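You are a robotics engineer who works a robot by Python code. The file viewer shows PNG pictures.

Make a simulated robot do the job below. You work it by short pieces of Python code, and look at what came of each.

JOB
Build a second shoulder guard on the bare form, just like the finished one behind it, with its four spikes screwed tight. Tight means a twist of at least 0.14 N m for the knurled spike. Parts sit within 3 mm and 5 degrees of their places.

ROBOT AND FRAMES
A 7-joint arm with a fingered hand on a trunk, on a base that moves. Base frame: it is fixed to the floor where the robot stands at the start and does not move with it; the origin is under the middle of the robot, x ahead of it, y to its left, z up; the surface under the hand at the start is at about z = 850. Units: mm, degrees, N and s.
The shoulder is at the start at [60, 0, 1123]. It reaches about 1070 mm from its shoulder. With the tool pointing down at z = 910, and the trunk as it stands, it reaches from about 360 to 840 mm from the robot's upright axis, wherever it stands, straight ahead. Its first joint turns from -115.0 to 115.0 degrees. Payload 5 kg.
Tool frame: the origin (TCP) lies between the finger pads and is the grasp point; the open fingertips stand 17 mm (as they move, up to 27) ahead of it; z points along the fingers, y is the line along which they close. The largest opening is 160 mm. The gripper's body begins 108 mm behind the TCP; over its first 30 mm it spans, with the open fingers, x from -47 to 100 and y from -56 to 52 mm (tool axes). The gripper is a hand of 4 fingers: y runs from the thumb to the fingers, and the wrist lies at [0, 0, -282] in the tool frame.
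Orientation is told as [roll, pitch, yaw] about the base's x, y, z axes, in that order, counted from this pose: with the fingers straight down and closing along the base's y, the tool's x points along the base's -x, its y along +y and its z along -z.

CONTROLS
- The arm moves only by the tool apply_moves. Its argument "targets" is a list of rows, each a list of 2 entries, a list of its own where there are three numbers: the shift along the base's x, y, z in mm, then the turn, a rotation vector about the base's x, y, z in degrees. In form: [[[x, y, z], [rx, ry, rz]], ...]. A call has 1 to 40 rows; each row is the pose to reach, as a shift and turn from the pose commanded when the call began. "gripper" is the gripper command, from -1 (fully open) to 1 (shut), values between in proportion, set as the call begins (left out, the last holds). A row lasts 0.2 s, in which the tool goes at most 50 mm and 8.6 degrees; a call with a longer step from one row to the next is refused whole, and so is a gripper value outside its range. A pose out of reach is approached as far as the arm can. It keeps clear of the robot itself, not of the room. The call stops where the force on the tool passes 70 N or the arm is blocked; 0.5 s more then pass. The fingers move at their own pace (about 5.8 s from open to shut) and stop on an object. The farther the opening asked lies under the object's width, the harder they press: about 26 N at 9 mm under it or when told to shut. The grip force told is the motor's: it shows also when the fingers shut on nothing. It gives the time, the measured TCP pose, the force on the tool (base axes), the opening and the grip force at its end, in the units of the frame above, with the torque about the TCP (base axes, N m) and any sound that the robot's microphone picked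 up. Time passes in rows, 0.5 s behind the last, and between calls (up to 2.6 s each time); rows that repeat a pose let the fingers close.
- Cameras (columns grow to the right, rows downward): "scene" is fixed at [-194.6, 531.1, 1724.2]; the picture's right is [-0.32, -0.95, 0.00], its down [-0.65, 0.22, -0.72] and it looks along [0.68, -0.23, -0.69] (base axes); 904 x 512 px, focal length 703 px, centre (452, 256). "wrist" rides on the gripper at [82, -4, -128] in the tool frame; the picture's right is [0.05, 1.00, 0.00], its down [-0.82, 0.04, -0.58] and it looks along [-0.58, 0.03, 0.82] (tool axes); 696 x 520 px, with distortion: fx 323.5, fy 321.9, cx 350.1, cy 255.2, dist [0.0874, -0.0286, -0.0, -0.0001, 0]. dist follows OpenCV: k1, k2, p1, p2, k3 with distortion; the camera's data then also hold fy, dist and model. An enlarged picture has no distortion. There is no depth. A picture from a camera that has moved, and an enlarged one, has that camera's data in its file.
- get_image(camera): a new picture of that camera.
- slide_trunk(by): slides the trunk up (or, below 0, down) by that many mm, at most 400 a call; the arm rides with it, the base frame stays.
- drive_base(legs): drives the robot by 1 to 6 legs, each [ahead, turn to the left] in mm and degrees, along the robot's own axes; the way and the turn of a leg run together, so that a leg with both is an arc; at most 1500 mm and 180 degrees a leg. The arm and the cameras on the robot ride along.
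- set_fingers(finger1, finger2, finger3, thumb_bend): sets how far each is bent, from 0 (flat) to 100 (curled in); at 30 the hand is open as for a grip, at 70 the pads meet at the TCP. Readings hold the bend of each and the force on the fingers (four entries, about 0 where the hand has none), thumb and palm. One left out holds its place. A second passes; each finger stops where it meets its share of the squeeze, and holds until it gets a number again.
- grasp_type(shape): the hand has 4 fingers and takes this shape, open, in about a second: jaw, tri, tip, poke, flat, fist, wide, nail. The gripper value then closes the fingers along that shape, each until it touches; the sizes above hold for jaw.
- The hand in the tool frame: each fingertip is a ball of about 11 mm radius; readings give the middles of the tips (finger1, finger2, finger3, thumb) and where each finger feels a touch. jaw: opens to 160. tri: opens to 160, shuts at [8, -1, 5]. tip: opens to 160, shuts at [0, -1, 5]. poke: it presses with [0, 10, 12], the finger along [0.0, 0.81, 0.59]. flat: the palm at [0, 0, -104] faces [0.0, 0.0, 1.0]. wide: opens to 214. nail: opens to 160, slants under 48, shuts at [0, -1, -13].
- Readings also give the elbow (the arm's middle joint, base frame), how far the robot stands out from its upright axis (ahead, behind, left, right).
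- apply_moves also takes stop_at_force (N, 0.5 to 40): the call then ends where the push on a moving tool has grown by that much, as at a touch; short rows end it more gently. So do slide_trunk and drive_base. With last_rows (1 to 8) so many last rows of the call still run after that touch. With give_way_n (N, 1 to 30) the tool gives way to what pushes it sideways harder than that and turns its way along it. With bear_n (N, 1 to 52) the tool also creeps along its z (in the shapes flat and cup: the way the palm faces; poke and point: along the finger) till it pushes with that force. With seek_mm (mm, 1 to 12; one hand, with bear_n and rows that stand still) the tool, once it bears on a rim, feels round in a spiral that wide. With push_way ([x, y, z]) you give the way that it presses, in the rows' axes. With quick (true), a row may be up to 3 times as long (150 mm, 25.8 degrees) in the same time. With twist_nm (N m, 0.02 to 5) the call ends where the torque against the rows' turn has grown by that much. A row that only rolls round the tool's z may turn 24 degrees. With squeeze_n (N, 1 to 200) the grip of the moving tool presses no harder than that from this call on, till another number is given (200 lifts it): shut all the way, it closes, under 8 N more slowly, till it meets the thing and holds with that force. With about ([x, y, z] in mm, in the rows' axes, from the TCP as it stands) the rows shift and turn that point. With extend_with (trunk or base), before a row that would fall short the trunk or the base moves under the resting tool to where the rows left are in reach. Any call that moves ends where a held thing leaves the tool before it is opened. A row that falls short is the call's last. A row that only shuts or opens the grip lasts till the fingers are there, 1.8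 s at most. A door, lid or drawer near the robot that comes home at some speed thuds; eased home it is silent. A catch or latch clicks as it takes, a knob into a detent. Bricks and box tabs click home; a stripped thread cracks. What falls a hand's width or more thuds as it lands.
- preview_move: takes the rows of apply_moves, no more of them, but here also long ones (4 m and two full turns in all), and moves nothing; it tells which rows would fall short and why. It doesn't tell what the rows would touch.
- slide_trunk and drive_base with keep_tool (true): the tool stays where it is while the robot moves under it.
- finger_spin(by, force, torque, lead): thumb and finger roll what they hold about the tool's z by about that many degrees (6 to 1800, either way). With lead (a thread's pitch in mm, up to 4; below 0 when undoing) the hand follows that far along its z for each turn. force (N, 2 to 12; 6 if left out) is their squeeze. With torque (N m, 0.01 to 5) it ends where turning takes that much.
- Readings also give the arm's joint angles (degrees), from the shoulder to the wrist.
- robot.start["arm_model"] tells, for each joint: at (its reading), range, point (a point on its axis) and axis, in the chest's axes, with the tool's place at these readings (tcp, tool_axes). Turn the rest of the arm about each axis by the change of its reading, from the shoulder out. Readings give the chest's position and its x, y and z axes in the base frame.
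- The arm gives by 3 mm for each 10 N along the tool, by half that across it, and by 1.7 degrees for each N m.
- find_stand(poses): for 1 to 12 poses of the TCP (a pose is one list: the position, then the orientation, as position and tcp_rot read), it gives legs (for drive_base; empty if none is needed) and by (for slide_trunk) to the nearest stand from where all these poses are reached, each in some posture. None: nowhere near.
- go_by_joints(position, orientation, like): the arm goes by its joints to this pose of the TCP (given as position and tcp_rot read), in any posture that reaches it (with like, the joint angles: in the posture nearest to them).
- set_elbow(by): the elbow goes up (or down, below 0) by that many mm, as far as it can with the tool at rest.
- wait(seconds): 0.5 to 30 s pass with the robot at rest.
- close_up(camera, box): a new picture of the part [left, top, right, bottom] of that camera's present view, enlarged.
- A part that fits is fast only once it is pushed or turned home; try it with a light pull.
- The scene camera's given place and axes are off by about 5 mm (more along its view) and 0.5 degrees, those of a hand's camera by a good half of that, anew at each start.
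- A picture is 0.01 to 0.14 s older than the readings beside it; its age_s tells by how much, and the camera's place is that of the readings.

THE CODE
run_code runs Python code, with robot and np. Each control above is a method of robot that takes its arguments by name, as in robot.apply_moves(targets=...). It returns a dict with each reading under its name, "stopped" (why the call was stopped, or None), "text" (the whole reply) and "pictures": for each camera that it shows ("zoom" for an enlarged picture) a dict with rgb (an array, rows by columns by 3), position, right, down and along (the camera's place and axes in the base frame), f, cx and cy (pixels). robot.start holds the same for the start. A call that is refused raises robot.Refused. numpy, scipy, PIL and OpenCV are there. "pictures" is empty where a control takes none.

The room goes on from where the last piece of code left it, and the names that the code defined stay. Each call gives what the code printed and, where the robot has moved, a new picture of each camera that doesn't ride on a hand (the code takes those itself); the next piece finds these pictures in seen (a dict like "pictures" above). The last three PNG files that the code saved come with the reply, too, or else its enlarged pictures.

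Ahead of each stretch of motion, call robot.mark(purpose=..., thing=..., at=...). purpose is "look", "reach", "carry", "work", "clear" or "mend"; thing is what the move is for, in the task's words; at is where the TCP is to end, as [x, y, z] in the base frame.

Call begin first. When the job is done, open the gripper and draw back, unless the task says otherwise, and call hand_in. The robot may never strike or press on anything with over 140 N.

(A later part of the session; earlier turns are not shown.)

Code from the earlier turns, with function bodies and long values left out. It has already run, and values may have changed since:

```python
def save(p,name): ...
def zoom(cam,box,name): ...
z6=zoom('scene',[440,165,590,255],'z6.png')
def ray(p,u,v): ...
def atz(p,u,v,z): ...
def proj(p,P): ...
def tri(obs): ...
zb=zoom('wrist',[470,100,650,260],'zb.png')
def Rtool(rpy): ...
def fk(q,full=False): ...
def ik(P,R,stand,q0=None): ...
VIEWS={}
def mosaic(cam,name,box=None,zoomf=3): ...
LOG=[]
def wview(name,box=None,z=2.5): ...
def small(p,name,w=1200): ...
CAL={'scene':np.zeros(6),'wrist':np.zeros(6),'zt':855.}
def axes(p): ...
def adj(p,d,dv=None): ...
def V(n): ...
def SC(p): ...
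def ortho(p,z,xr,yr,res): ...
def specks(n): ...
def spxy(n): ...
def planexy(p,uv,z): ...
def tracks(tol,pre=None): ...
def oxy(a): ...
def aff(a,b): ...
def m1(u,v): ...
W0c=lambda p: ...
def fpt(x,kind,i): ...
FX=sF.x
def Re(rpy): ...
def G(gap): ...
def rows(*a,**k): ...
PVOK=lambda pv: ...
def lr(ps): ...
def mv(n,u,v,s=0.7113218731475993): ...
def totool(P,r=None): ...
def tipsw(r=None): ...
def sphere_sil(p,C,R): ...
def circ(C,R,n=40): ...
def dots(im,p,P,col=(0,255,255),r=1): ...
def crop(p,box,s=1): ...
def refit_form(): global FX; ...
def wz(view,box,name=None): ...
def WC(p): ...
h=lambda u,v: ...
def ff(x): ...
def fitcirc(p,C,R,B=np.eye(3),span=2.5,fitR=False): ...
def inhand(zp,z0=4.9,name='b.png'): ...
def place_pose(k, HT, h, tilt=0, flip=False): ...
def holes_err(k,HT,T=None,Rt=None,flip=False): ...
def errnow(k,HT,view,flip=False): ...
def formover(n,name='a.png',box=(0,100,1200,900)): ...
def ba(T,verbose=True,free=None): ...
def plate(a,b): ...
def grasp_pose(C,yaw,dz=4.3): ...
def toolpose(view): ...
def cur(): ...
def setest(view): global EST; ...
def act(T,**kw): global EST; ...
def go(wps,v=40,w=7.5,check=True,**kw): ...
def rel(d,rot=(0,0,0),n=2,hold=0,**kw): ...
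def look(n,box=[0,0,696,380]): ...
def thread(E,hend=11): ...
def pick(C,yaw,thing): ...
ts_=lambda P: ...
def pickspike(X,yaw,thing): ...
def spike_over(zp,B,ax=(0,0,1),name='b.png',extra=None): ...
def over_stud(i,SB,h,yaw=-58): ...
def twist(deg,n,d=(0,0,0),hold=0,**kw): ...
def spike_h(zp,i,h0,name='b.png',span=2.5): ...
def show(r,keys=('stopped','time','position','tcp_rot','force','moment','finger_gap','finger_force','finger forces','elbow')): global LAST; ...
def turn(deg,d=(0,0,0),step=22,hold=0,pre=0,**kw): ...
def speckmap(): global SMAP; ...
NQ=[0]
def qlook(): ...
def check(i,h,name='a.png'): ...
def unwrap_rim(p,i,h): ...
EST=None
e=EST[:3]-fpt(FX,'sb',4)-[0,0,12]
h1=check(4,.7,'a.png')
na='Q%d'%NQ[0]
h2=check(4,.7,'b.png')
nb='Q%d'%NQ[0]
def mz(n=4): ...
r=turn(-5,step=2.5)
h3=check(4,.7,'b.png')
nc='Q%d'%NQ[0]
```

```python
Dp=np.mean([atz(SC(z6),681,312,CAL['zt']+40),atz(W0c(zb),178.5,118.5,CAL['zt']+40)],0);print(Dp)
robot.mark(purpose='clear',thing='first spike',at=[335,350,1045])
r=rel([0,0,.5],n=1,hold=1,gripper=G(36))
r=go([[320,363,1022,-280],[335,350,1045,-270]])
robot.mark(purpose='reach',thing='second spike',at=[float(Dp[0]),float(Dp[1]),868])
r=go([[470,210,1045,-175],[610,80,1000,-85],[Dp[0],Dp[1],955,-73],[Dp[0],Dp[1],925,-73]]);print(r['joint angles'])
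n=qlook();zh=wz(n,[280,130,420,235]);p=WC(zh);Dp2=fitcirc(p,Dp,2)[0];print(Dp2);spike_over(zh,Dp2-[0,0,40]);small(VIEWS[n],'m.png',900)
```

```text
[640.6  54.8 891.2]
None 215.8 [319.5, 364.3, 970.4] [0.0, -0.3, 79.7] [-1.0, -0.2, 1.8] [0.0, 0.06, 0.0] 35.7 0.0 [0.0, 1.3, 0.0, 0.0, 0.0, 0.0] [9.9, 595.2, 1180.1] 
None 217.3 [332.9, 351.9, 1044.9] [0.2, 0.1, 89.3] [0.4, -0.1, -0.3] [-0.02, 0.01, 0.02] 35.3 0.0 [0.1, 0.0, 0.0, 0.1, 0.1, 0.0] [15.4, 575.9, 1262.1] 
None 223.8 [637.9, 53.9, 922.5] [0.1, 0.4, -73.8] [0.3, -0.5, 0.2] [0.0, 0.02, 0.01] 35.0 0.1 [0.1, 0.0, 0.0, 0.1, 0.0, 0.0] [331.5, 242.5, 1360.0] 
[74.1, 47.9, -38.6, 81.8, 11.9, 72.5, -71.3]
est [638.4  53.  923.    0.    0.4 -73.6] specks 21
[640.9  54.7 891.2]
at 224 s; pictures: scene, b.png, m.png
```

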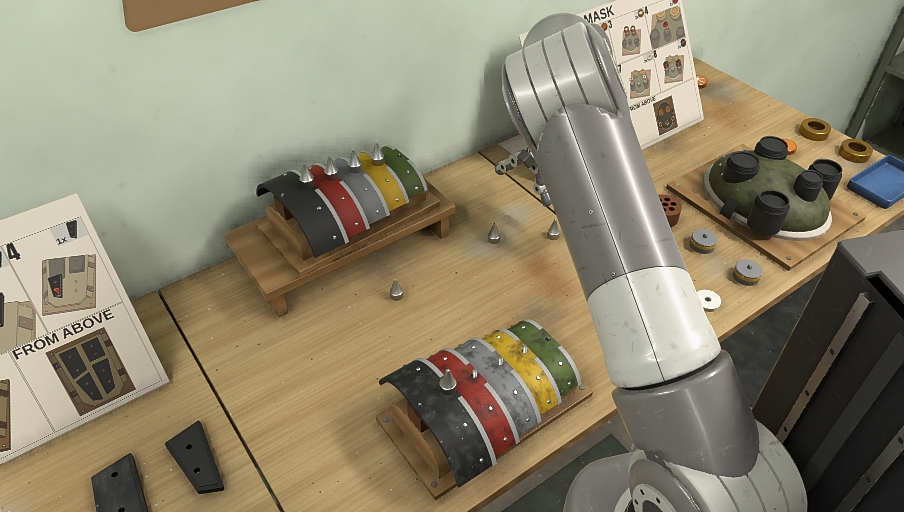

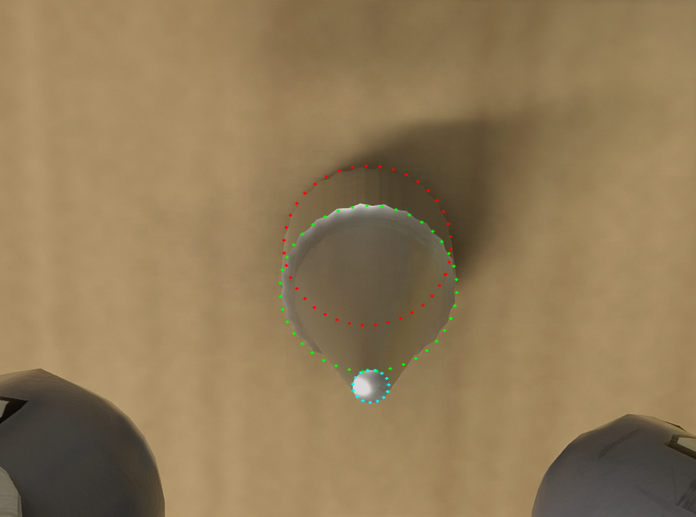

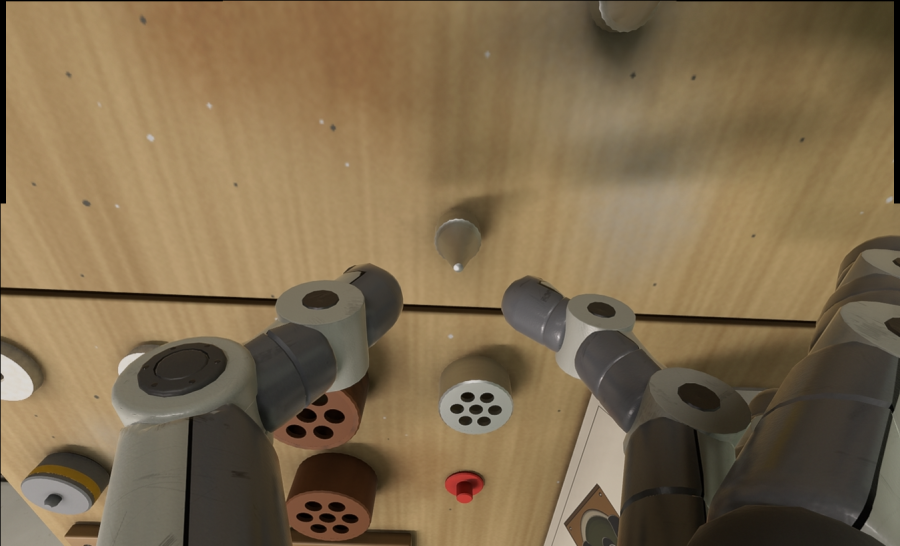

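```python
def held(X,name='a.png'):
    n=qlook();zh=wz(n,[280,175,420,280]);T,Rt=toolpose(n);tip=fitcirc(WC(zh),X,2,span=2.5)[0];spike_over(zh,tip-[0,0,40],name=name)
    SB=(tip-[0,0,40]-T)@Rt;print('spike base in tool',SB);return SB
def hover(i,SB,name='b.png'):
    n=qlook();zh=wz(n,[280,175,420,280]);T,Rt=toolpose(n)
    spike_over(zh,T+Rt@SB,-Rt[:,2],name=name,extra=np.vstack([circ(fpt(FX,'st',j),2,14) for j in range(1,5)]+[circ(fpt(FX,'pt',0),1.5,10)]));e=T+Rt@SB-fpt(FX,'st',i);print('base - stud top',e);return e
r=pickspike(Dp2,-73,'second spike');SB=held(Dp2)
assert np.abs(SB-[0,0,17]).max()<2.2 and r['finger_force']>8
pp=over_stud(1,SB,5,-50)
robot.mark(purpose='carry',thing='second spike',at=[float(pp[0]),float(pp[1]),float(pp[2]-11)])
r=go([[EST[0],EST[1],895,-73],[590,90,970,-69],[450,180,1002,-57],[pp[0]+6,pp[1]-4,997,-51],[pp[0],pp[1],980,-50],pp],v=32)
e=hover(1,SB)
```

```text
None 225.3 [643.5, 55.2, 874.4] [0.0, -0.3, -73.2] [0.7, 0.4, 0.5] [0.01, 0.02, 0.01] 35.0 0.0 [0.1, 0.1, 0.1, 0.1, 0.0, 0.1] [346.2, 242.3, 1336.6] 
stopped in row 7: the force on the tool changed by as much as was asked; th 227.3 [641.9, 56.2, 869.0] [0.0, -0.3, -73.2] [0.0, -1.1, 0.1] [-0.01, 0.02, 0.02] 35.9 0.0 [0.0, 0.0, 0.0, 0.0, 0.6, 0.1] [347.9, 240.7, 1335.2] 
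[0.0, 0.0, 0.0, 0.0, 0.6, 0.1]
None 229.2 [642.0, 56.2, 868.8] [0.0, -0.3, -73.2] [-0.2, -0.3, -0.2] [-0.01, 0.0, 0.01] 17.1 9.9 [0.0, 8.5, 0.0, 0.0, 8.5, 0.0] [347.9, 240.7, 1335.2] 
[0.0, 8.5, 0.0, 0.0, 8.5, 0.0] [[29.4, 107.0, -0.8], [0.8, 17.6, 6.5], [-29.3, 105.7, -2.1], [0.6, -20.7, 3.7]]
est [642.6  55.  868.8   0.1  -0.3 -73.1] specks 14
spike base in tool [ 0.1 -0.9 17.6]
None 232.9 [357.4, 238.8, 968.4] [0.1, 0.2, -50.0] [0.5, 0.5, -0.1] [0.02, 0.02, -0.07] 17.0 10.1 [0.1, 8.5, 0.1, 0.0, 8.4, 0.0] [63.7, 218.5, 1509.5] 
est [358.5 237.4 969.    0.    0.1 -50. ] specks 27
base - stud top [0.2 0.3 5.4]
at 233 s; pictures: scene, a.png, b.png
```

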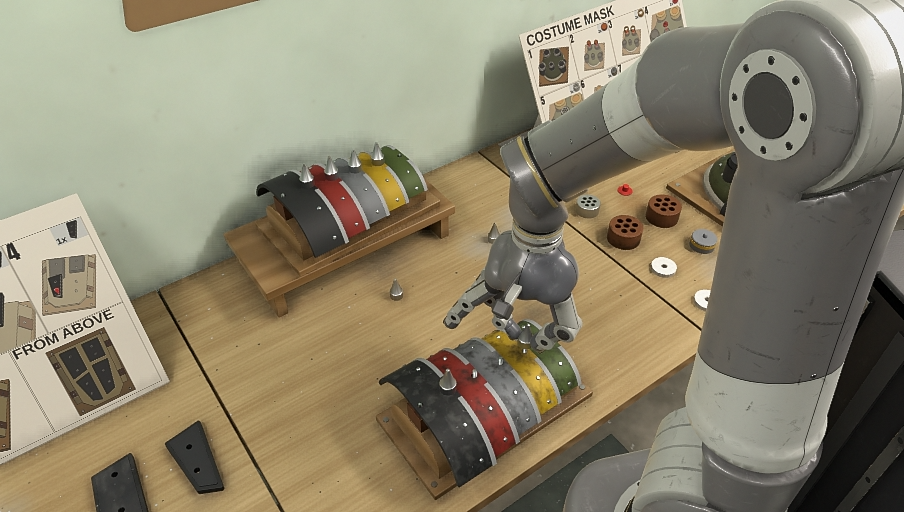

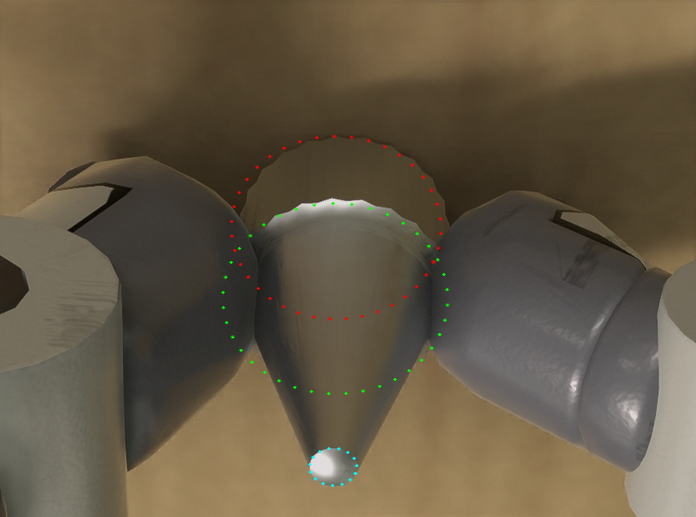

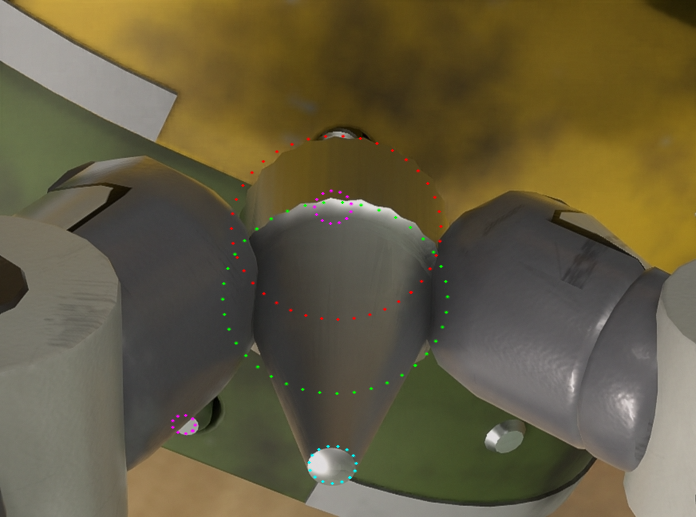

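```python
def slipon(e):
    D=e[2]+6.3
    return act([[[-e[0]*.75,-e[1]*.75,-float(z)],[0,0,0]] for z in list(np.linspace(1.5,D,8))],stop_at_force=4)
r=slipon(e)
robot.mark(purpose='work',thing='second spike',at=[357.5,236.5,953])
off=Rtool([0,0,-50])@SB
r=turn(-225,(off[0]*.7,off[1]*.7,0),step=18,bear_n=3,squeeze_n=8)
h=check(1,4.2)
```

```text
stopped in row 8: the force on the tool changed by as much as was asked; th 235.3 [357.8, 238.4, 957.4] [0.0, 0.1, -50.1] [0.9, -0.5, -1.1] [-0.03, 0.0, -0.01] 16.5 10.1 [0.0, 8.3, 0.0, 0.0, 8.2, 0.0] [72.4, 225.9, 1508.9] 
None 239.2 [355.2, 232.6, 954.8] [0.2, 0.1, 84.7] [-0.6, -14.0, 0.5] [-0.05, -0.01, -0.06] 15.8 8.0 [0.0, 8.9, 0.1, 0.0, 10.2, 0.0] [76.9, 233.8, 1509.7] 
est [ 357.   232.8  955.     0.2    0.2 -275.3] specks 19
spike 1 bottom over plate 2.56 side [-0.7  0. ]
 tcp - seat [-0.6 -3.8 20.2]
at 239 s; pictures: scene, a.png
```

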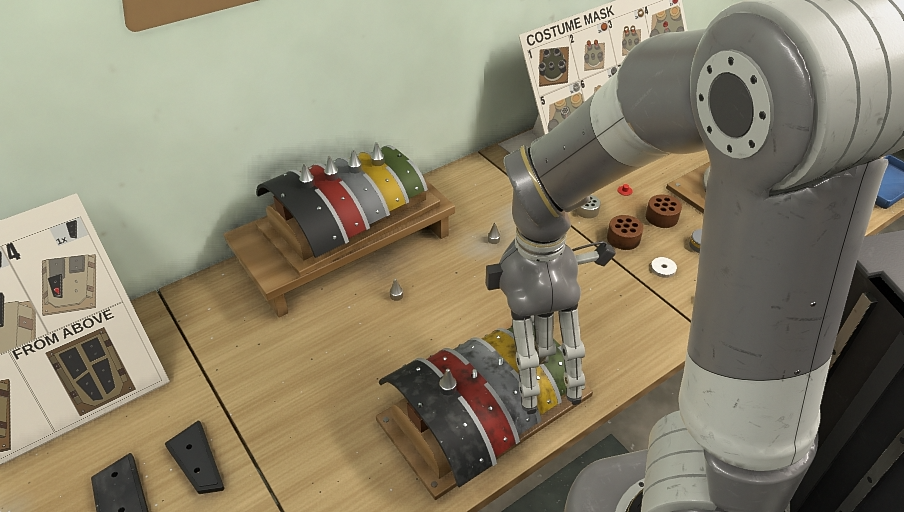

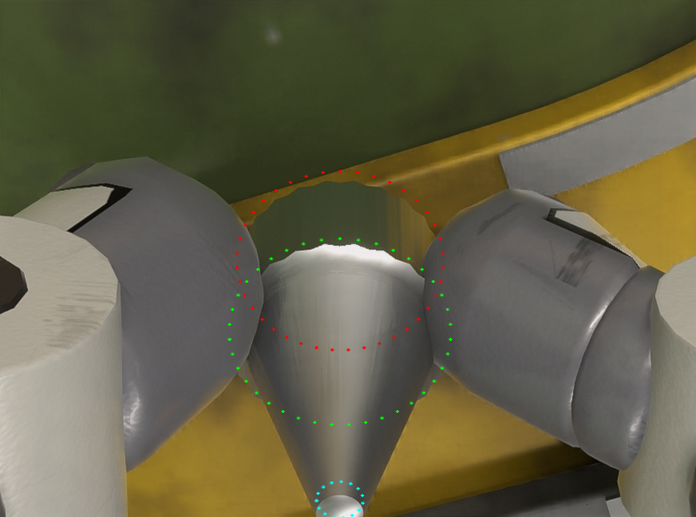

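```python
def check(i,h,name='a.png'):
    n=qlook();zh=wz(n,[270,175,430,295]);h=spike_h(zh,i,h,name);print(' tcp - seat',EST[:3]-fpt(FX,'sb',i)-[0,0,12]);return h
print(LOG[-1]['text'])
h=check(1,4.4,'b.png')
r=rel([0,0,0],n=1,hold=1,gripper=G(28))
h=check(1,4.4,'a.png')
```

```text
time: 239.2
position: [355.2, 232.6, 954.8]
tcp_rot: [0.2, 0.1, 84.7]
force: [-0.6, -14.0, 0.5]
moment: [-0.05, -0.01, -0.06]
finger_gap: 15.8
finger_force: 8.0
shape: tip
bend: [26.0, 67.0, 26.0, 65.0]
finger forces: [0.0, 8.9, 0.1, 0.0, 10.2, 0.0]
fingertips: [[30.3, 95.5, 5.4], [0.8, 17.6, 6.5], [-29.9, 95.5, 6.0], [0.6, -20.7, 3.7]]
touch: [-, [-1.8, 9.4, 5.5], -, [-3.4, -11.8, 4.7]]
joint angles: [29.2, 3.4, -51.9, 138.0, -8.5, 46.8, 173.3]
elbow: [76.9, 233.8, 1509.7]
joints allow a turn about the tool's z of: [130.0, -340.0]
trunk travel left (down, up): [-732.0, 258.0]
robot x, y, heading: [16.0, 154.7, 83.9]
stands out: [302.0, 302.0, 345.0, 407.0]
chest position: [15.5, 150.7, 1128.4]
chest axes: [[0.1042, 0.9946, 0.0009], [-0.9946, 0.1042, -0.0001], [-0.0002, -0.0009, 1.0]]
est [ 357.   232.8  955.     0.2    0.2 -275.3] specks 18
spike 1 bottom over plate 4.4 side [0. 0.]
 tcp - seat [-0.6 -3.8 20.2]
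None 242.1 [355.1, 231.9, 954.3] [0.4, 0.2, 84.0] [-0.6, -0.3, 0.0] [0.01, 0.0, 0.0] 28.9 0.2 [0.0, 0.0, 0.0, 0.0, 0.0, 0.1] [74.8, 234.6, 1505.0] {'mean force': [0.15, -0.5, -0.33]}
est [ 356.2  231.2  955.6    0.5    0.3 -275.9] specks 19
spike 1 bottom over plate 4.28 side [ 0.1 -0. ]
 tcp - seat [-1.3 -5.4 20.8]
at 242 s; pictures: scene, b.png, a.png
```

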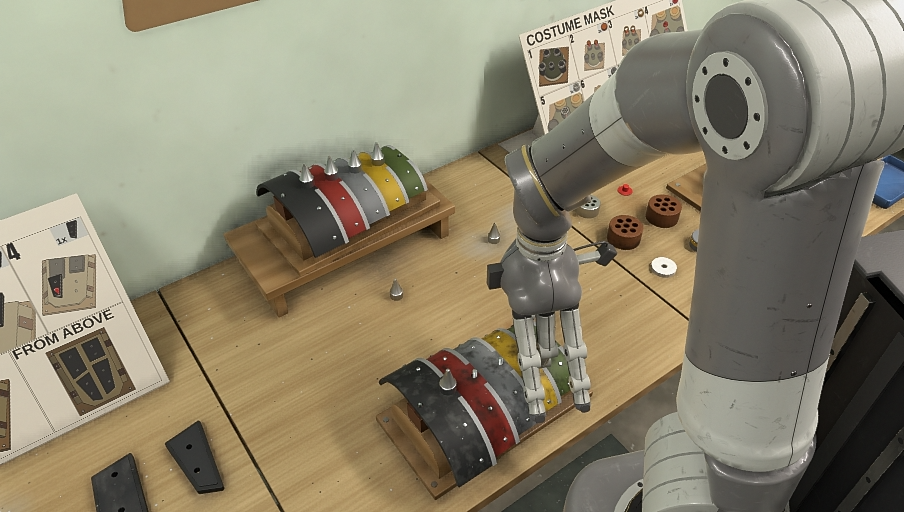

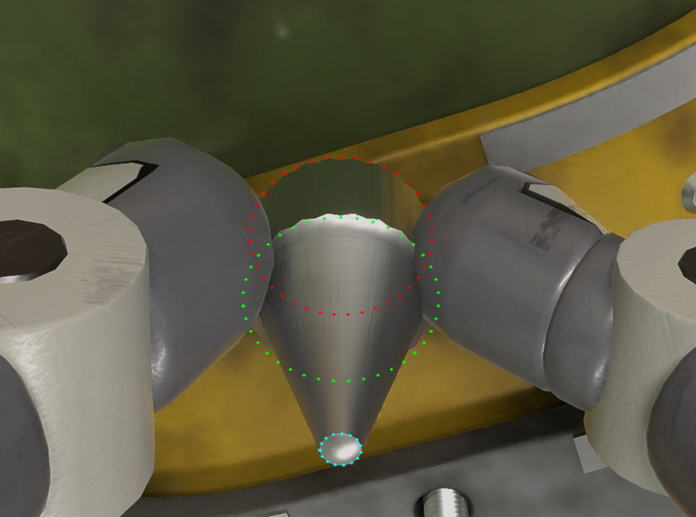

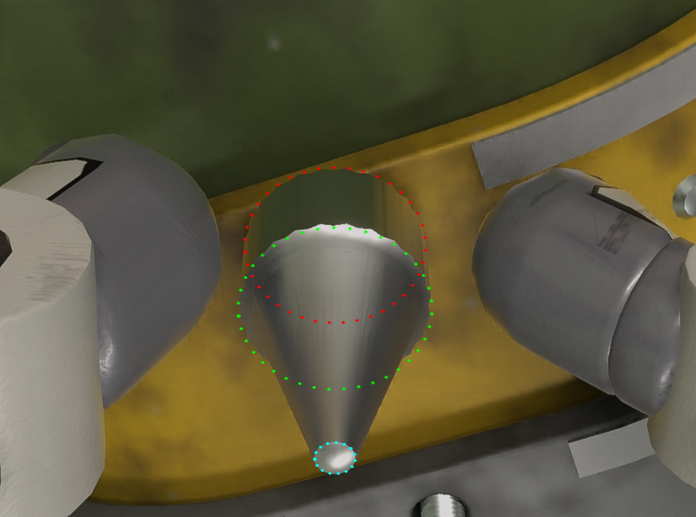

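```python
print(LOG[-1]['joint angles'],LOG[-1]['chest position'])
r=turn(35,(1.0,4.2,0));print(r['joint angles'])
h=check(1,4.3,'a.png')
```

```text
[26.1, 3.5, -55.5, 138.0, -8.3, 47.2, 173.0] [15.5, 152.6, 1127.9]
Traceback (most recent call last):
  File "code65", line 3, in <module>
    r=turn(35,(1.0,4.2,0));print(r['joint angles'])
  File "code52", line 5, in turn
    return act(T,**kw)
  File "code33", line 11, in act
    c=cur();r=robot.apply_moves(targets=T,**kw);show(r)
              ~~~~~~~~~~~~~~~~~^^^^^^^^^^^^^^^^
Refused: row 2 steps farther than a row can; nothing moved
at 242 s; pictures: scene
```

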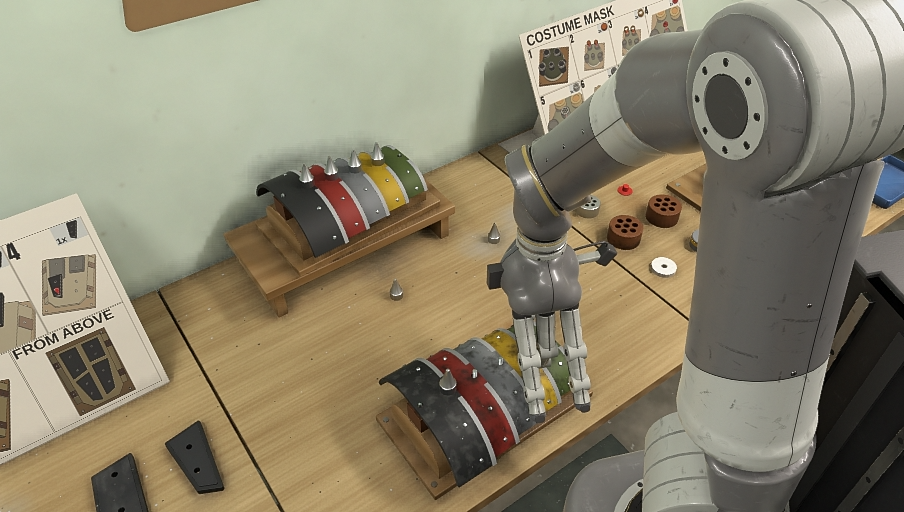

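```python
r=rel([1.0,4.2,0],(0,0,32),n=4);print(r['joint angles'])
h=check(1,4.3,'a.png')
```

```text
None 243.3 [356.8, 243.2, 953.8] [0.0, 0.3, 117.2] [0.1, 0.3, 0.9] [0.03, -0.02, 0.01] 28.9 0.1 [0.0, 0.1, 0.0, 0.1, 0.1, 0.1] [74.5, 232.5, 1505.9] 
[27.0, 3.4, -52.5, 138.1, -8.2, 46.4, 142.2]
est [ 357.3  242.8  954.2    0.     0.2 -242.7] specks 13
spike 1 bottom over plate 3.98 side [0.1 0.1]
 tcp - seat [-0.2  6.2 19.4]
at 243 s; pictures: scene, a.png
```

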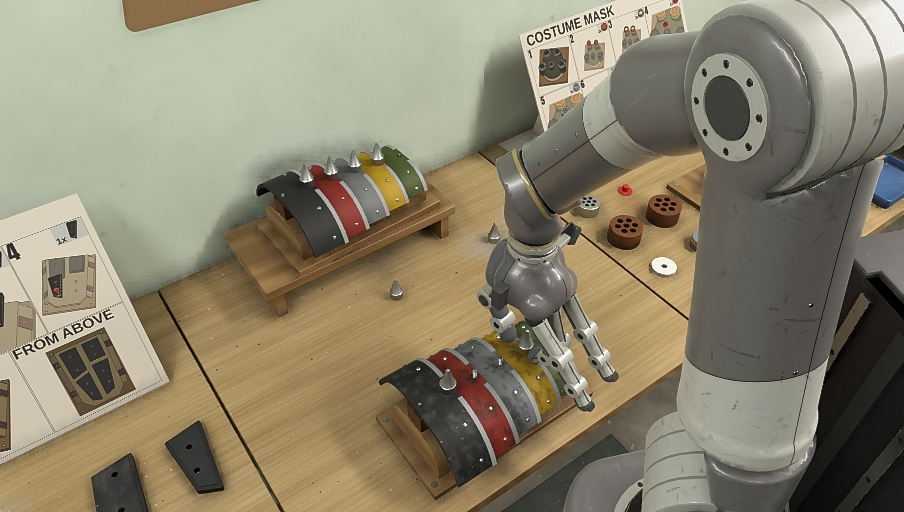

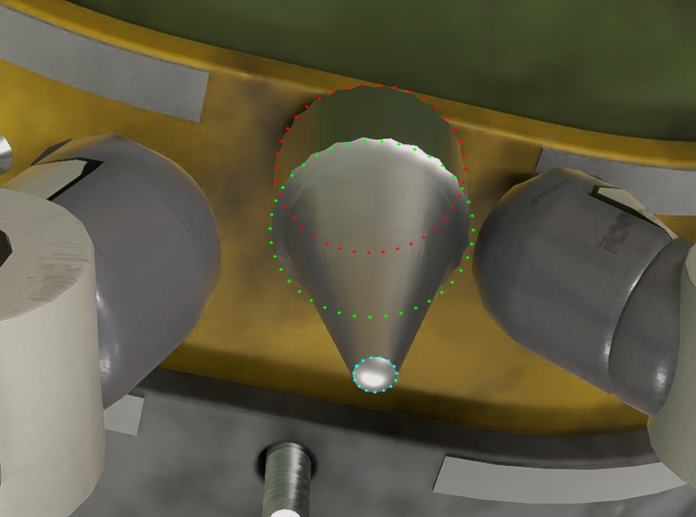

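```python
d=[0.1,-5.7,1.4]
T=[[[x*.6 for x in d],[0,0,4]],[d,[0,0,12]]]+[[d,[0,0,float(a)]] for a in list(np.linspace(32,208,9))+[218]]
r=act(T);print(r['joint angles'])
h=check(1,4.3,'a.png');e=EST[:3]-fpt(FX,'sb',1)-[0,0,12]
```

```text
None 246.2 [355.9, 237.0, 955.9] [0.2, -0.1, -24.7] [0.7, -0.2, -0.2] [-0.02, 0.04, -0.03] 28.9 0.1 [0.0, 0.1, 0.0, 0.1, 0.0, 0.0] [74.0, 226.5, 1508.8] 
[37.0, 2.5, -43.5, 138.1, -9.2, 46.5, -76.3]
est [358.  236.1 955.6   0.1  -0.  -24.5] specks 27
spike 1 bottom over plate 3.95 side [0.1 0.4]
 tcp - seat [ 0.5 -0.5 20.8]
at 246 s; pictures: scene, a.png
```

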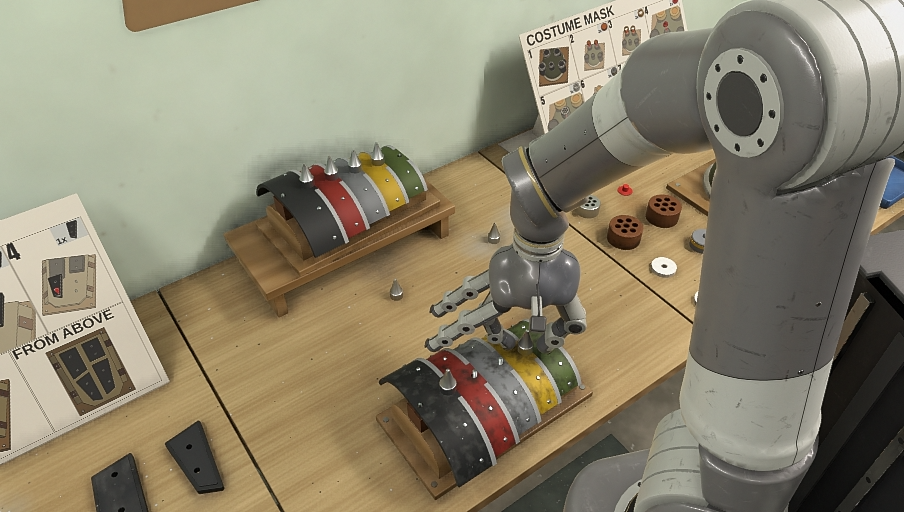

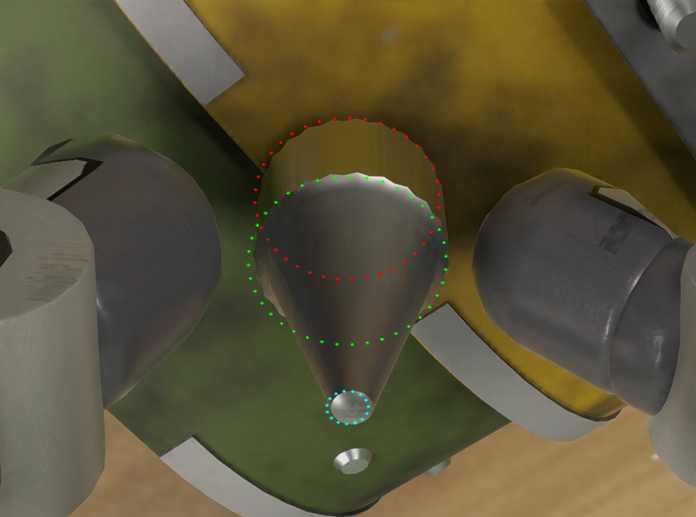

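```python
def fing(**k):
    r=robot.set_fingers(**k);show(r);return r
r=fing(finger1=0,finger3=0,finger2=72,thumb_bend=72);print(r['fingertips'],r['bend'],r.get('touch'))
r=turn(-220,(0,0,-.55));print(r['fingertips'],r['joint angles'])
h=check(1,3.5,'a.png')
```

```text
None 247.3 [356.8, 237.0, 957.5] [0.2, 0.0, -24.9] [-1.4, -1.6, 0.6] [-0.03, 0.02, -0.03] 136.1 3.5 [0.1, 2.5, 0.1, 0.0, 4.6, 0.0] [74.0, 226.5, 1508.8] {'mean force': [-0.57, -0.9, 0.33]}
[[30.4, 125.8, -17.6], [0.1, 20.0, 7.2], [-30.5, 126.7, -15.6], [0.0, -20.7, 4.4]] [0.0, 65.0, 0.0, 67.0] [None, [1.3, 10.3, 7.3], None, [-1.3, -9.1, 5.4]]
None 250.2 [358.2, 239.3, 955.5] [0.1, 0.1, 114.8] [1.7, 2.4, 0.4] [-0.02, -0.02, 0.03] 136.2 3.5 [0.0, 2.5, 0.0, 0.1, 4.6, 0.1] [75.8, 230.9, 1506.2] 
[[30.4, 125.8, -17.6], [0.1, 20.0, 7.2], [-30.5, 126.7, -15.6], [0.0, -20.7, 4.4]] [28.4, 3.4, -52.1, 137.8, -8.2, 46.9, 143.4]
est [ 358.2  238.   955.6    0.2    0.  -245.1] specks 14
spike 1 bottom over plate 3.44 side [0.1 0. ]
 tcp - seat [ 0.7  1.4 20.7]
at 250 s; pictures: scene, a.png
```

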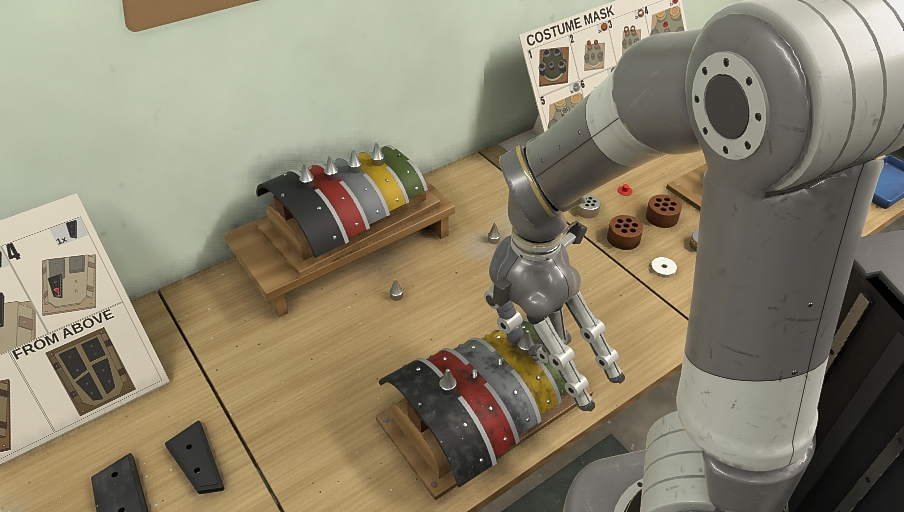

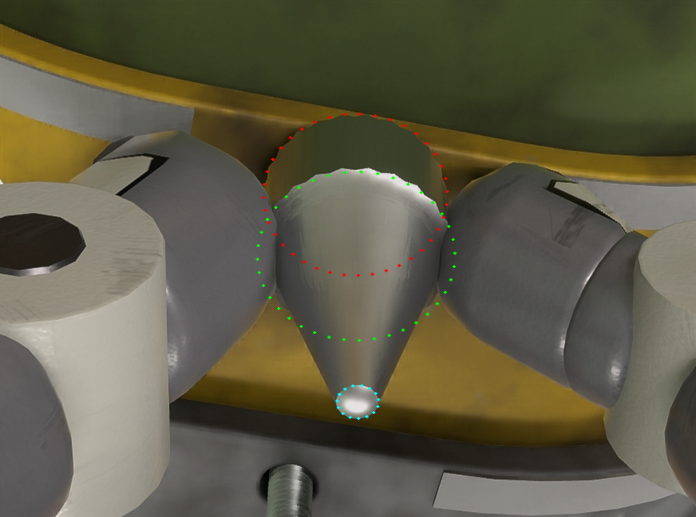

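```python
QUIET=[False]
_show=show
def show(r):
    if QUIET[0]: LOG.append({k:v for k,v in r.items() if k!='pictures'})
    else: _show(r)
    for l in r['text'].split('\n'):
        if any(w in l for w in('sound','crack','thud','click','heard')): print('!!',l)
def strokes(n,ang,d0=(0,0,0),dz=None):
    QUIET[0]=True
    try:
        for k in range(n):
            a=fing(finger1=0,finger3=0,finger2=62.5,thumb_bend=63)
            b=turn(ang,d0 if k==0 else (0,0,0))
            assert b['stopped'] is None and max(b['finger forces'])<3,b['text']
            c=fing(finger2=72,thumb_bend=72)
            r=turn(-ang,(0,0,-ang/360 if dz is None else dz))
            print(k,r['time'],'open',max(a['finger forces']),max(b['finger forces']),a['fingertips'][1][1],a['fingertips'][3][1],'| shut',c['finger forces'],'| end',r['force'],r['moment'][2],r['finger forces'],r['tcp_rot'][2],r['joint angles'][6])
            assert r['stopped'] is None and np.linalg.norm(r['force'])<10 and max(r['finger forces'][0],r['finger forces'][2])<1,r['text']
    finally: QUIET[0]=False
strokes(4,220,(-.4,-.5,0),-.58)
h=check(1,1.1,'a.png')
```

```text
0 257.8 open 0.1 0.1 26.4 -27.8 | shut [0.0, 2.3, 0.0, 0.1, 4.5, 0.1] | end [2.6, 3.6, 0.6] 0.01 [0.1, 2.2, 0.0, 0.0, 6.5, 0.0] 115.1 143.1
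1 265.8 open 0.1 0.2 26.2 -26.4 | shut [0.1, 3.0, 0.0, 0.1, 4.8, 0.0] | end [2.7, 2.4, 1.5] 0.01 [0.0, 2.3, 0.0, 0.0, 6.2, 0.0] 115.0 143.7
2 273.6 open 0.1 0.1 26.5 -28.7 | shut [0.0, 2.0, 0.0, 0.0, 4.4, 0.1] | end [1.2, 1.9, 0.5] 0.0 [0.1, 2.3, 0.1, 0.0, 4.7, 0.0] 114.8 143.1
3 281.5 open 0.1 0.0 26.0 -27.8 | shut [0.0, 2.7, 0.0, 0.0, 4.7, 0.0] | end [1.6, 3.3, 3.9] 0.05 [0.0, 1.2, 0.1, 0.0, 6.9, 0.1] 114.9 144.2
est [ 358.   237.4  954.8   -0.     0.3 -245.1] specks 15
spike 1 bottom over plate 1.01 side [0.1 0.1]
 tcp - seat [ 0.5  0.8 19.9]
at 282 s; pictures: scene, a.png
```

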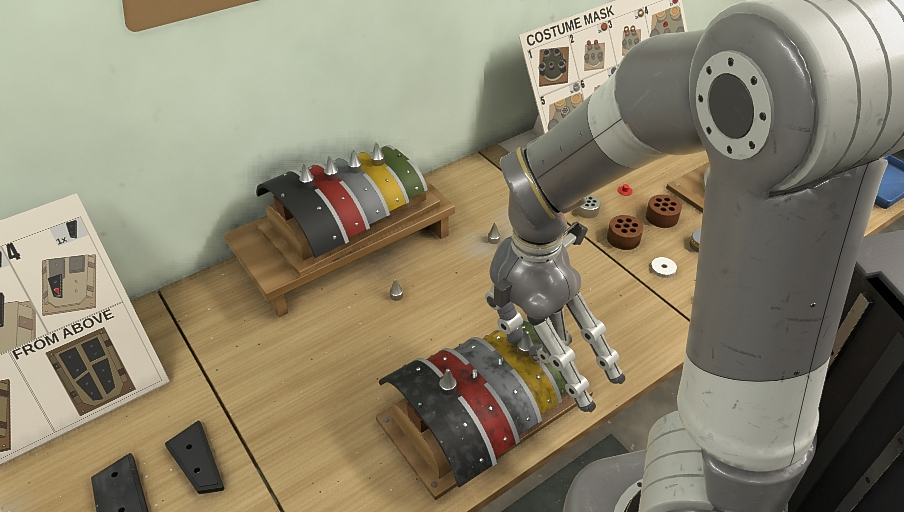

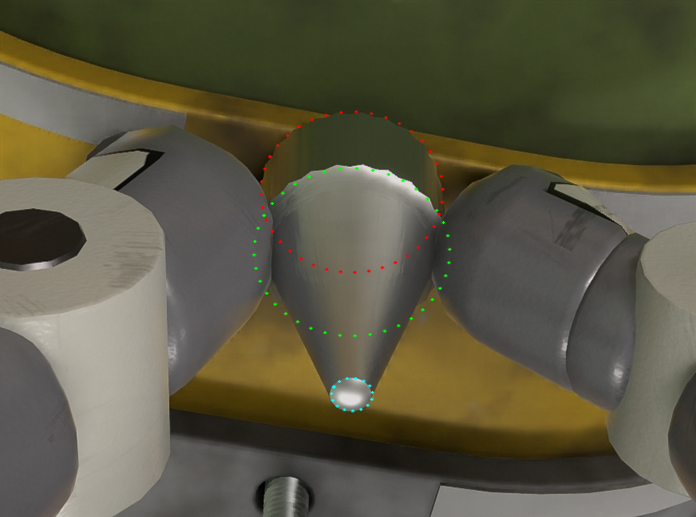

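```python
print(LOG[-1]['touch'],LOG[-1]['fingertips'])
r=turn(195,(-.2,-.3,0),pre=1,gripper=G(28));assert r['stopped'] is None
h=check(1,1,'b.png');e=EST[:3]-fpt(FX,'sb',1)-[0,0,12]
r=rel([-e[0]*.5,-e[1]*.5,18.0-e[2]],n=1,hold=2,gripper=G(10),squeeze_n=12)
r=turn(-190,(0,0,-.3),step=12,twist_nm=0.06);print(r['text'])
h=check(1,.6,'a.png')
```

```text
[None, [-1.2, 10.9, 7.3], None, [-3.1, -15.5, 12.9]] [[30.4, 125.8, -17.6], [-0.2, 20.0, 7.0], [-30.5, 126.7, -15.6], [0.9, -20.0, 5.6]]
None 284.1 [357.0, 236.7, 952.3] [0.3, 0.0, -49.6] [0.6, -0.4, -0.1] [0.0, -0.01, 0.03] 27.8 0.0 [0.0, 0.4, 0.0, 0.0, 0.0, 0.0] [71.8, 229.7, 1506.6] 
est [357.9 234.5 953.    0.3   0.  -49.6] specks 28
spike 1 bottom over plate 0.95 side [0.2 0.2]
 tcp - seat [ 0.4 -2.1 18.2]
None 285.2 [356.8, 237.9, 952.0] [0.2, 0.1, -49.9] [1.7, 0.1, 0.0] [-0.01, 0.06, -0.03] 19.5 11.8 [0.0, 7.4, 0.0, 0.0, 5.7, 0.1] [77.4, 226.6, 1506.7] {'mean force': [0.55, -0.17, 0.4]}
None 289.1 [356.5, 237.1, 953.1] [0.1, 0.1, 120.0] [-0.9, 1.1, 0.7] [0.03, -0.02, 0.06] 18.3 12.3 [0.1, 8.9, 0.1, 0.0, 9.7, 0.1] [74.3, 236.3, 1509.2] 
time: 289.1
position: [356.5, 237.1, 953.1]
tcp_rot: [0.1, 0.1, 120.0]
force: [-0.9, 1.1, 0.7]
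moment: [0.03, -0.02, 0.06]
finger_gap: 18.3
finger_force: 12.3
shape: tip
bend: [27.0, 67.0, 27.0, 65.0]
finger forces: [0.1, 8.9, 0.1, 0.0, 9.7, 0.1]
fingertips: [[30.2, 94.2, 3.2], [-0.3, 16.2, 5.8], [-29.9, 94.4, 5.2], [0.1, -21.3, 3.4]]
touch: [-, [-0.4, 10.3, 6.0], -, [-1.3, -10.8, 5.9]]
joint angles: [30.9, 3.6, -49.9, 138.2, -7.7, 46.1, 138.2]
elbow: [74.3, 236.3, 1509.2]
joints allow a turn about the tool's z of: [160.0, -310.0]
trunk travel left (down, up): [-732.0, 258.0]
robot x, y, heading: [16.1, 155.0, 84.0]
stands out: [302.0, 302.0, 345.0, 405.0]
chest position: [15.6, 152.5, 1127.8]
chest axes: [[0.1034, 0.9946, 0.0001], [-0.9946, 0.1034, 0.0001], [0.0001, -0.0001, 1.0]]
est [ 357.1  237.   952.3    0.1   -0.1 -240.1] specks 15
spike 1 bottom over plate 0.32 side [0.1 0.1]
 tcp - seat [-0.4  0.4 17.5]
at 289 s; pictures: scene, b.png, a.png
```

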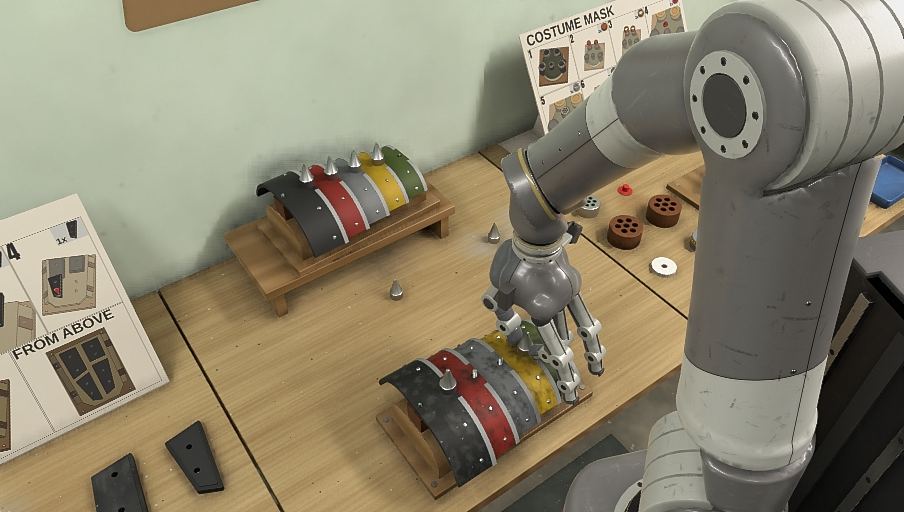

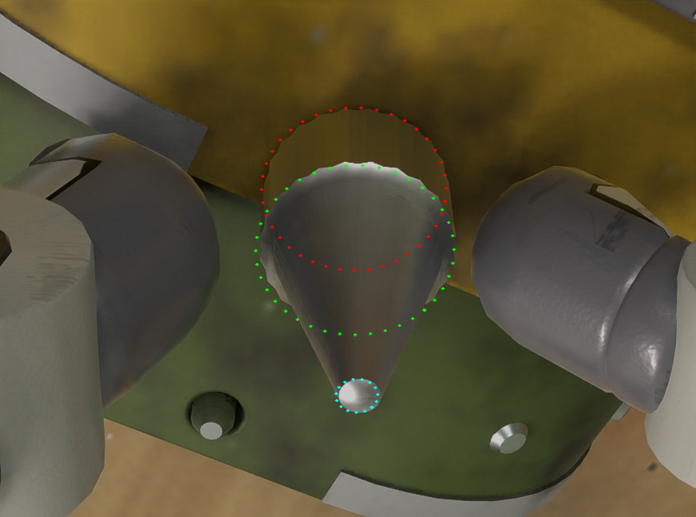

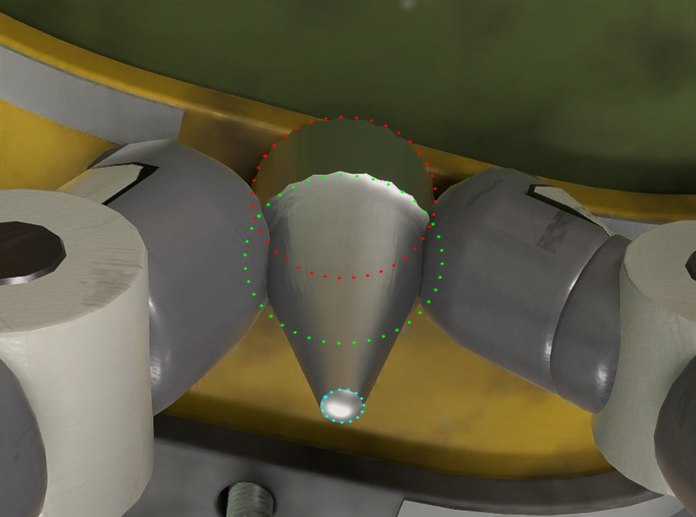

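```python
r=turn(-10,step=3.4,pre=2,gripper=1,squeeze_n=200);m=mz(2)
if (2*m+r['moment'][2])/3<0.17:
    r=turn(-10 if m<0.08 else -5,step=3.4);m=mz(2)
print(LOG[-1]['touch'],LOG[-1]['joint angles'])
h2=check(1,.3,'a.png')
save(np.vstack([unwrap_rim(V('Q%d'%(NQ[0]-1)),1,h),unwrap_rim(V('Q%d'%NQ[0]),1,h2)]),'c.png')
```

```text
None 290.6 [356.4, 237.1, 953.5] [-0.1, 0.0, 110.2] [0.6, -0.5, 0.0] [0.03, -0.07, 0.06] 17.2 25.8 [0.0, 21.7, 0.0, 0.0, 21.3, 0.0] [74.9, 234.1, 1504.6] 
Mz [0.06, 0.08] mean 0.07 [0.71, -0.63, -0.2] [0.0, 21.7, 0.1, 0.0, 21.7, 0.0] 291.6
None 292.6 [356.3, 237.2, 953.5] [0.0, 0.2, 100.3] [0.9, -0.2, 0.1] [0.03, -0.08, 0.06] 17.1 26.6 [0.0, 21.7, 0.1, 0.0, 22.3, 0.0] [76.0, 234.2, 1506.3] 
Mz [0.07, 0.08] mean 0.075 [1.56, -0.1, 0.26] [0.0, 21.8, 0.1, 0.0, 22.7, 0.0] 293.6
[None, [0.2, 9.4, 5.3], None, [-0.4, -11.4, 6.2]] [29.7, 3.5, -51.0, 138.2, -7.9, 46.2, 158.0]
est [ 357.   237.1  952.9    0.1    0.1 -259.6] specks 21
spike 1 bottom over plate 0.62 side [0.1 0. ]
 tcp - seat [-0.5  0.5 18.1]
at 294 s; pictures: scene, a.png, c.png
```

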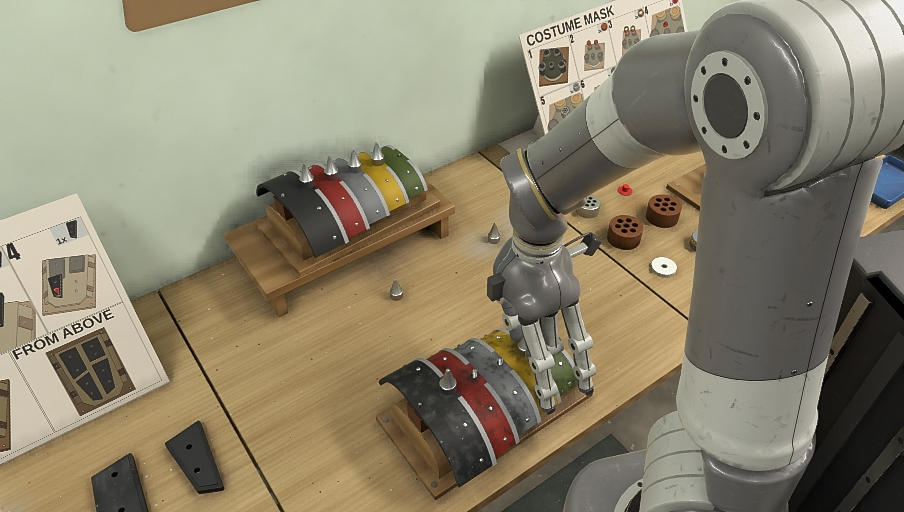

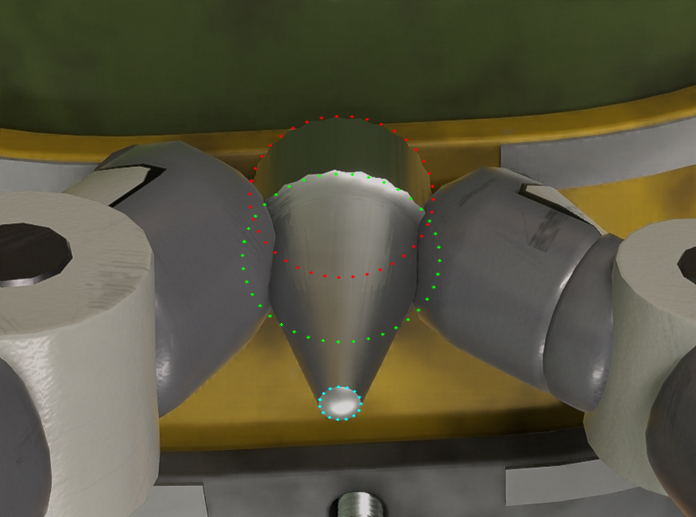

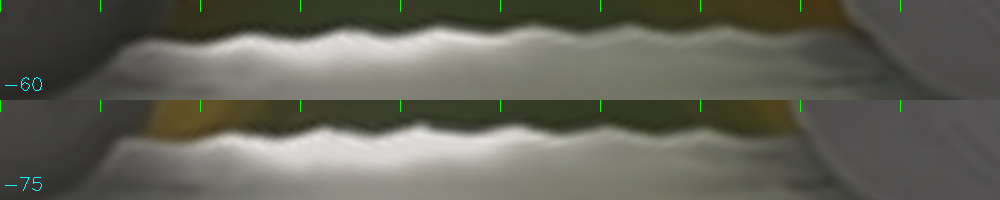

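```python
r=turn(140,(0,0,0),pre=1,gripper=G(28));assert r['stopped'] is None
h=check(1,.5,'b.png');e=EST[:3]-fpt(FX,'sb',1)-[0,0,12];n0='Q%d'%NQ[0]
r=rel([-e[0]*.5,-e[1]*.5,17.3-e[2]],n=1,hold=3,gripper=1,squeeze_n=200)
r=turn(-37.5,step=3,twist_nm=0.17);print(r['text'])
h2=check(1,.3,'a.png')
save(np.vstack([unwrap_rim(V(n0),1,h),unwrap_rim(V('Q%d'%NQ[0]),1,h2)]),'c.png')
```

```text
None 296.7 [356.5, 237.5, 953.5] [0.1, 0.6, -119.8] [0.1, 1.6, 2.4] [0.06, 0.06, -0.05] 28.2 0.1 [0.0, 0.1, 0.1, 0.1, 2.1, 0.1] [74.5, 227.9, 1509.6] 
est [ 356.5  236.4  952.7    0.1    0.5 -119.6] specks 13
spike 1 bottom over plate 0.09 side [ 0.2 -0.1]
 tcp - seat [-1.  -0.2 17.8]
None 298.8 [356.9, 237.1, 953.1] [0.1, 0.4, -120.2] [-1.6, 0.3, 2.0] [0.04, 0.07, -0.03] 16.3 26.1 [0.0, 23.3, 0.0, 0.0, 25.3, 0.0] [76.5, 227.5, 1507.7] {'mean force': [-1.0, 0.42, 1.95]}
stopped in row 12: the torque grew by the amount asked; the commanded pose  303.0 [357.4, 237.6, 952.9] [-0.2, 0.3, -149.5] [0.8, -1.2, 0.5] [0.03, 0.01, 0.09] 15.7 26.0 [0.0, 24.0, 0.0, 0.1, 22.9, 0.1] [74.7, 229.4, 1504.2] 
time: 303.0
position: [357.4, 237.6, 952.9]
tcp_rot: [-0.2, 0.3, -149.5]
force: [0.8, -1.2, 0.5]
moment: [0.03, 0.01, 0.09]
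finger_gap: 15.7
finger_force: 26.0
shape: tip
bend: [27.0, 67.0, 26.0, 66.0]
finger forces: [0.0, 24.0, 0.0, 0.1, 22.9, 0.1]
fingertips: [[29.8, 94.3, 4.5], [0.0, 17.4, 6.9], [-30.4, 95.2, 3.9], [-0.4, -19.2, 3.0]]
touch: [-, [0.0, 10.1, 5.9], -, [-0.2, -10.6, 6.5]]
joint angles: [35.3, 3.1, -45.4, 138.3, -8.1, 45.9, 48.1]
elbow: [74.7, 229.4, 1504.2]
joints allow a turn about the tool's z of: [120.0, -220.0]
trunk travel left (down, up): [-732.0, 258.0]
robot x, y, heading: [16.1, 155.0, 84.0]
stands out: [302.0, 302.0, 345.0, 427.0]
chest position: [15.6, 152.5, 1127.8]
chest axes: [[0.1035, 0.9946, 0.0], [-0.9946, 0.1035, 0.0001], [0.0001, 0.0, 1.0]]
stopped in row 12: the torque grew by the amount asked; the commanded pose is now the measured one
est [ 357.3  236.9  952.9   -0.2    0.2 -149.6] specks 7
spike 1 bottom over plate -0.26 side [ 0.1 -0.1]
 tcp - seat [-0.2  0.3 18.1]
at 303 s; pictures: scene, b.png, a.png, c.png
```

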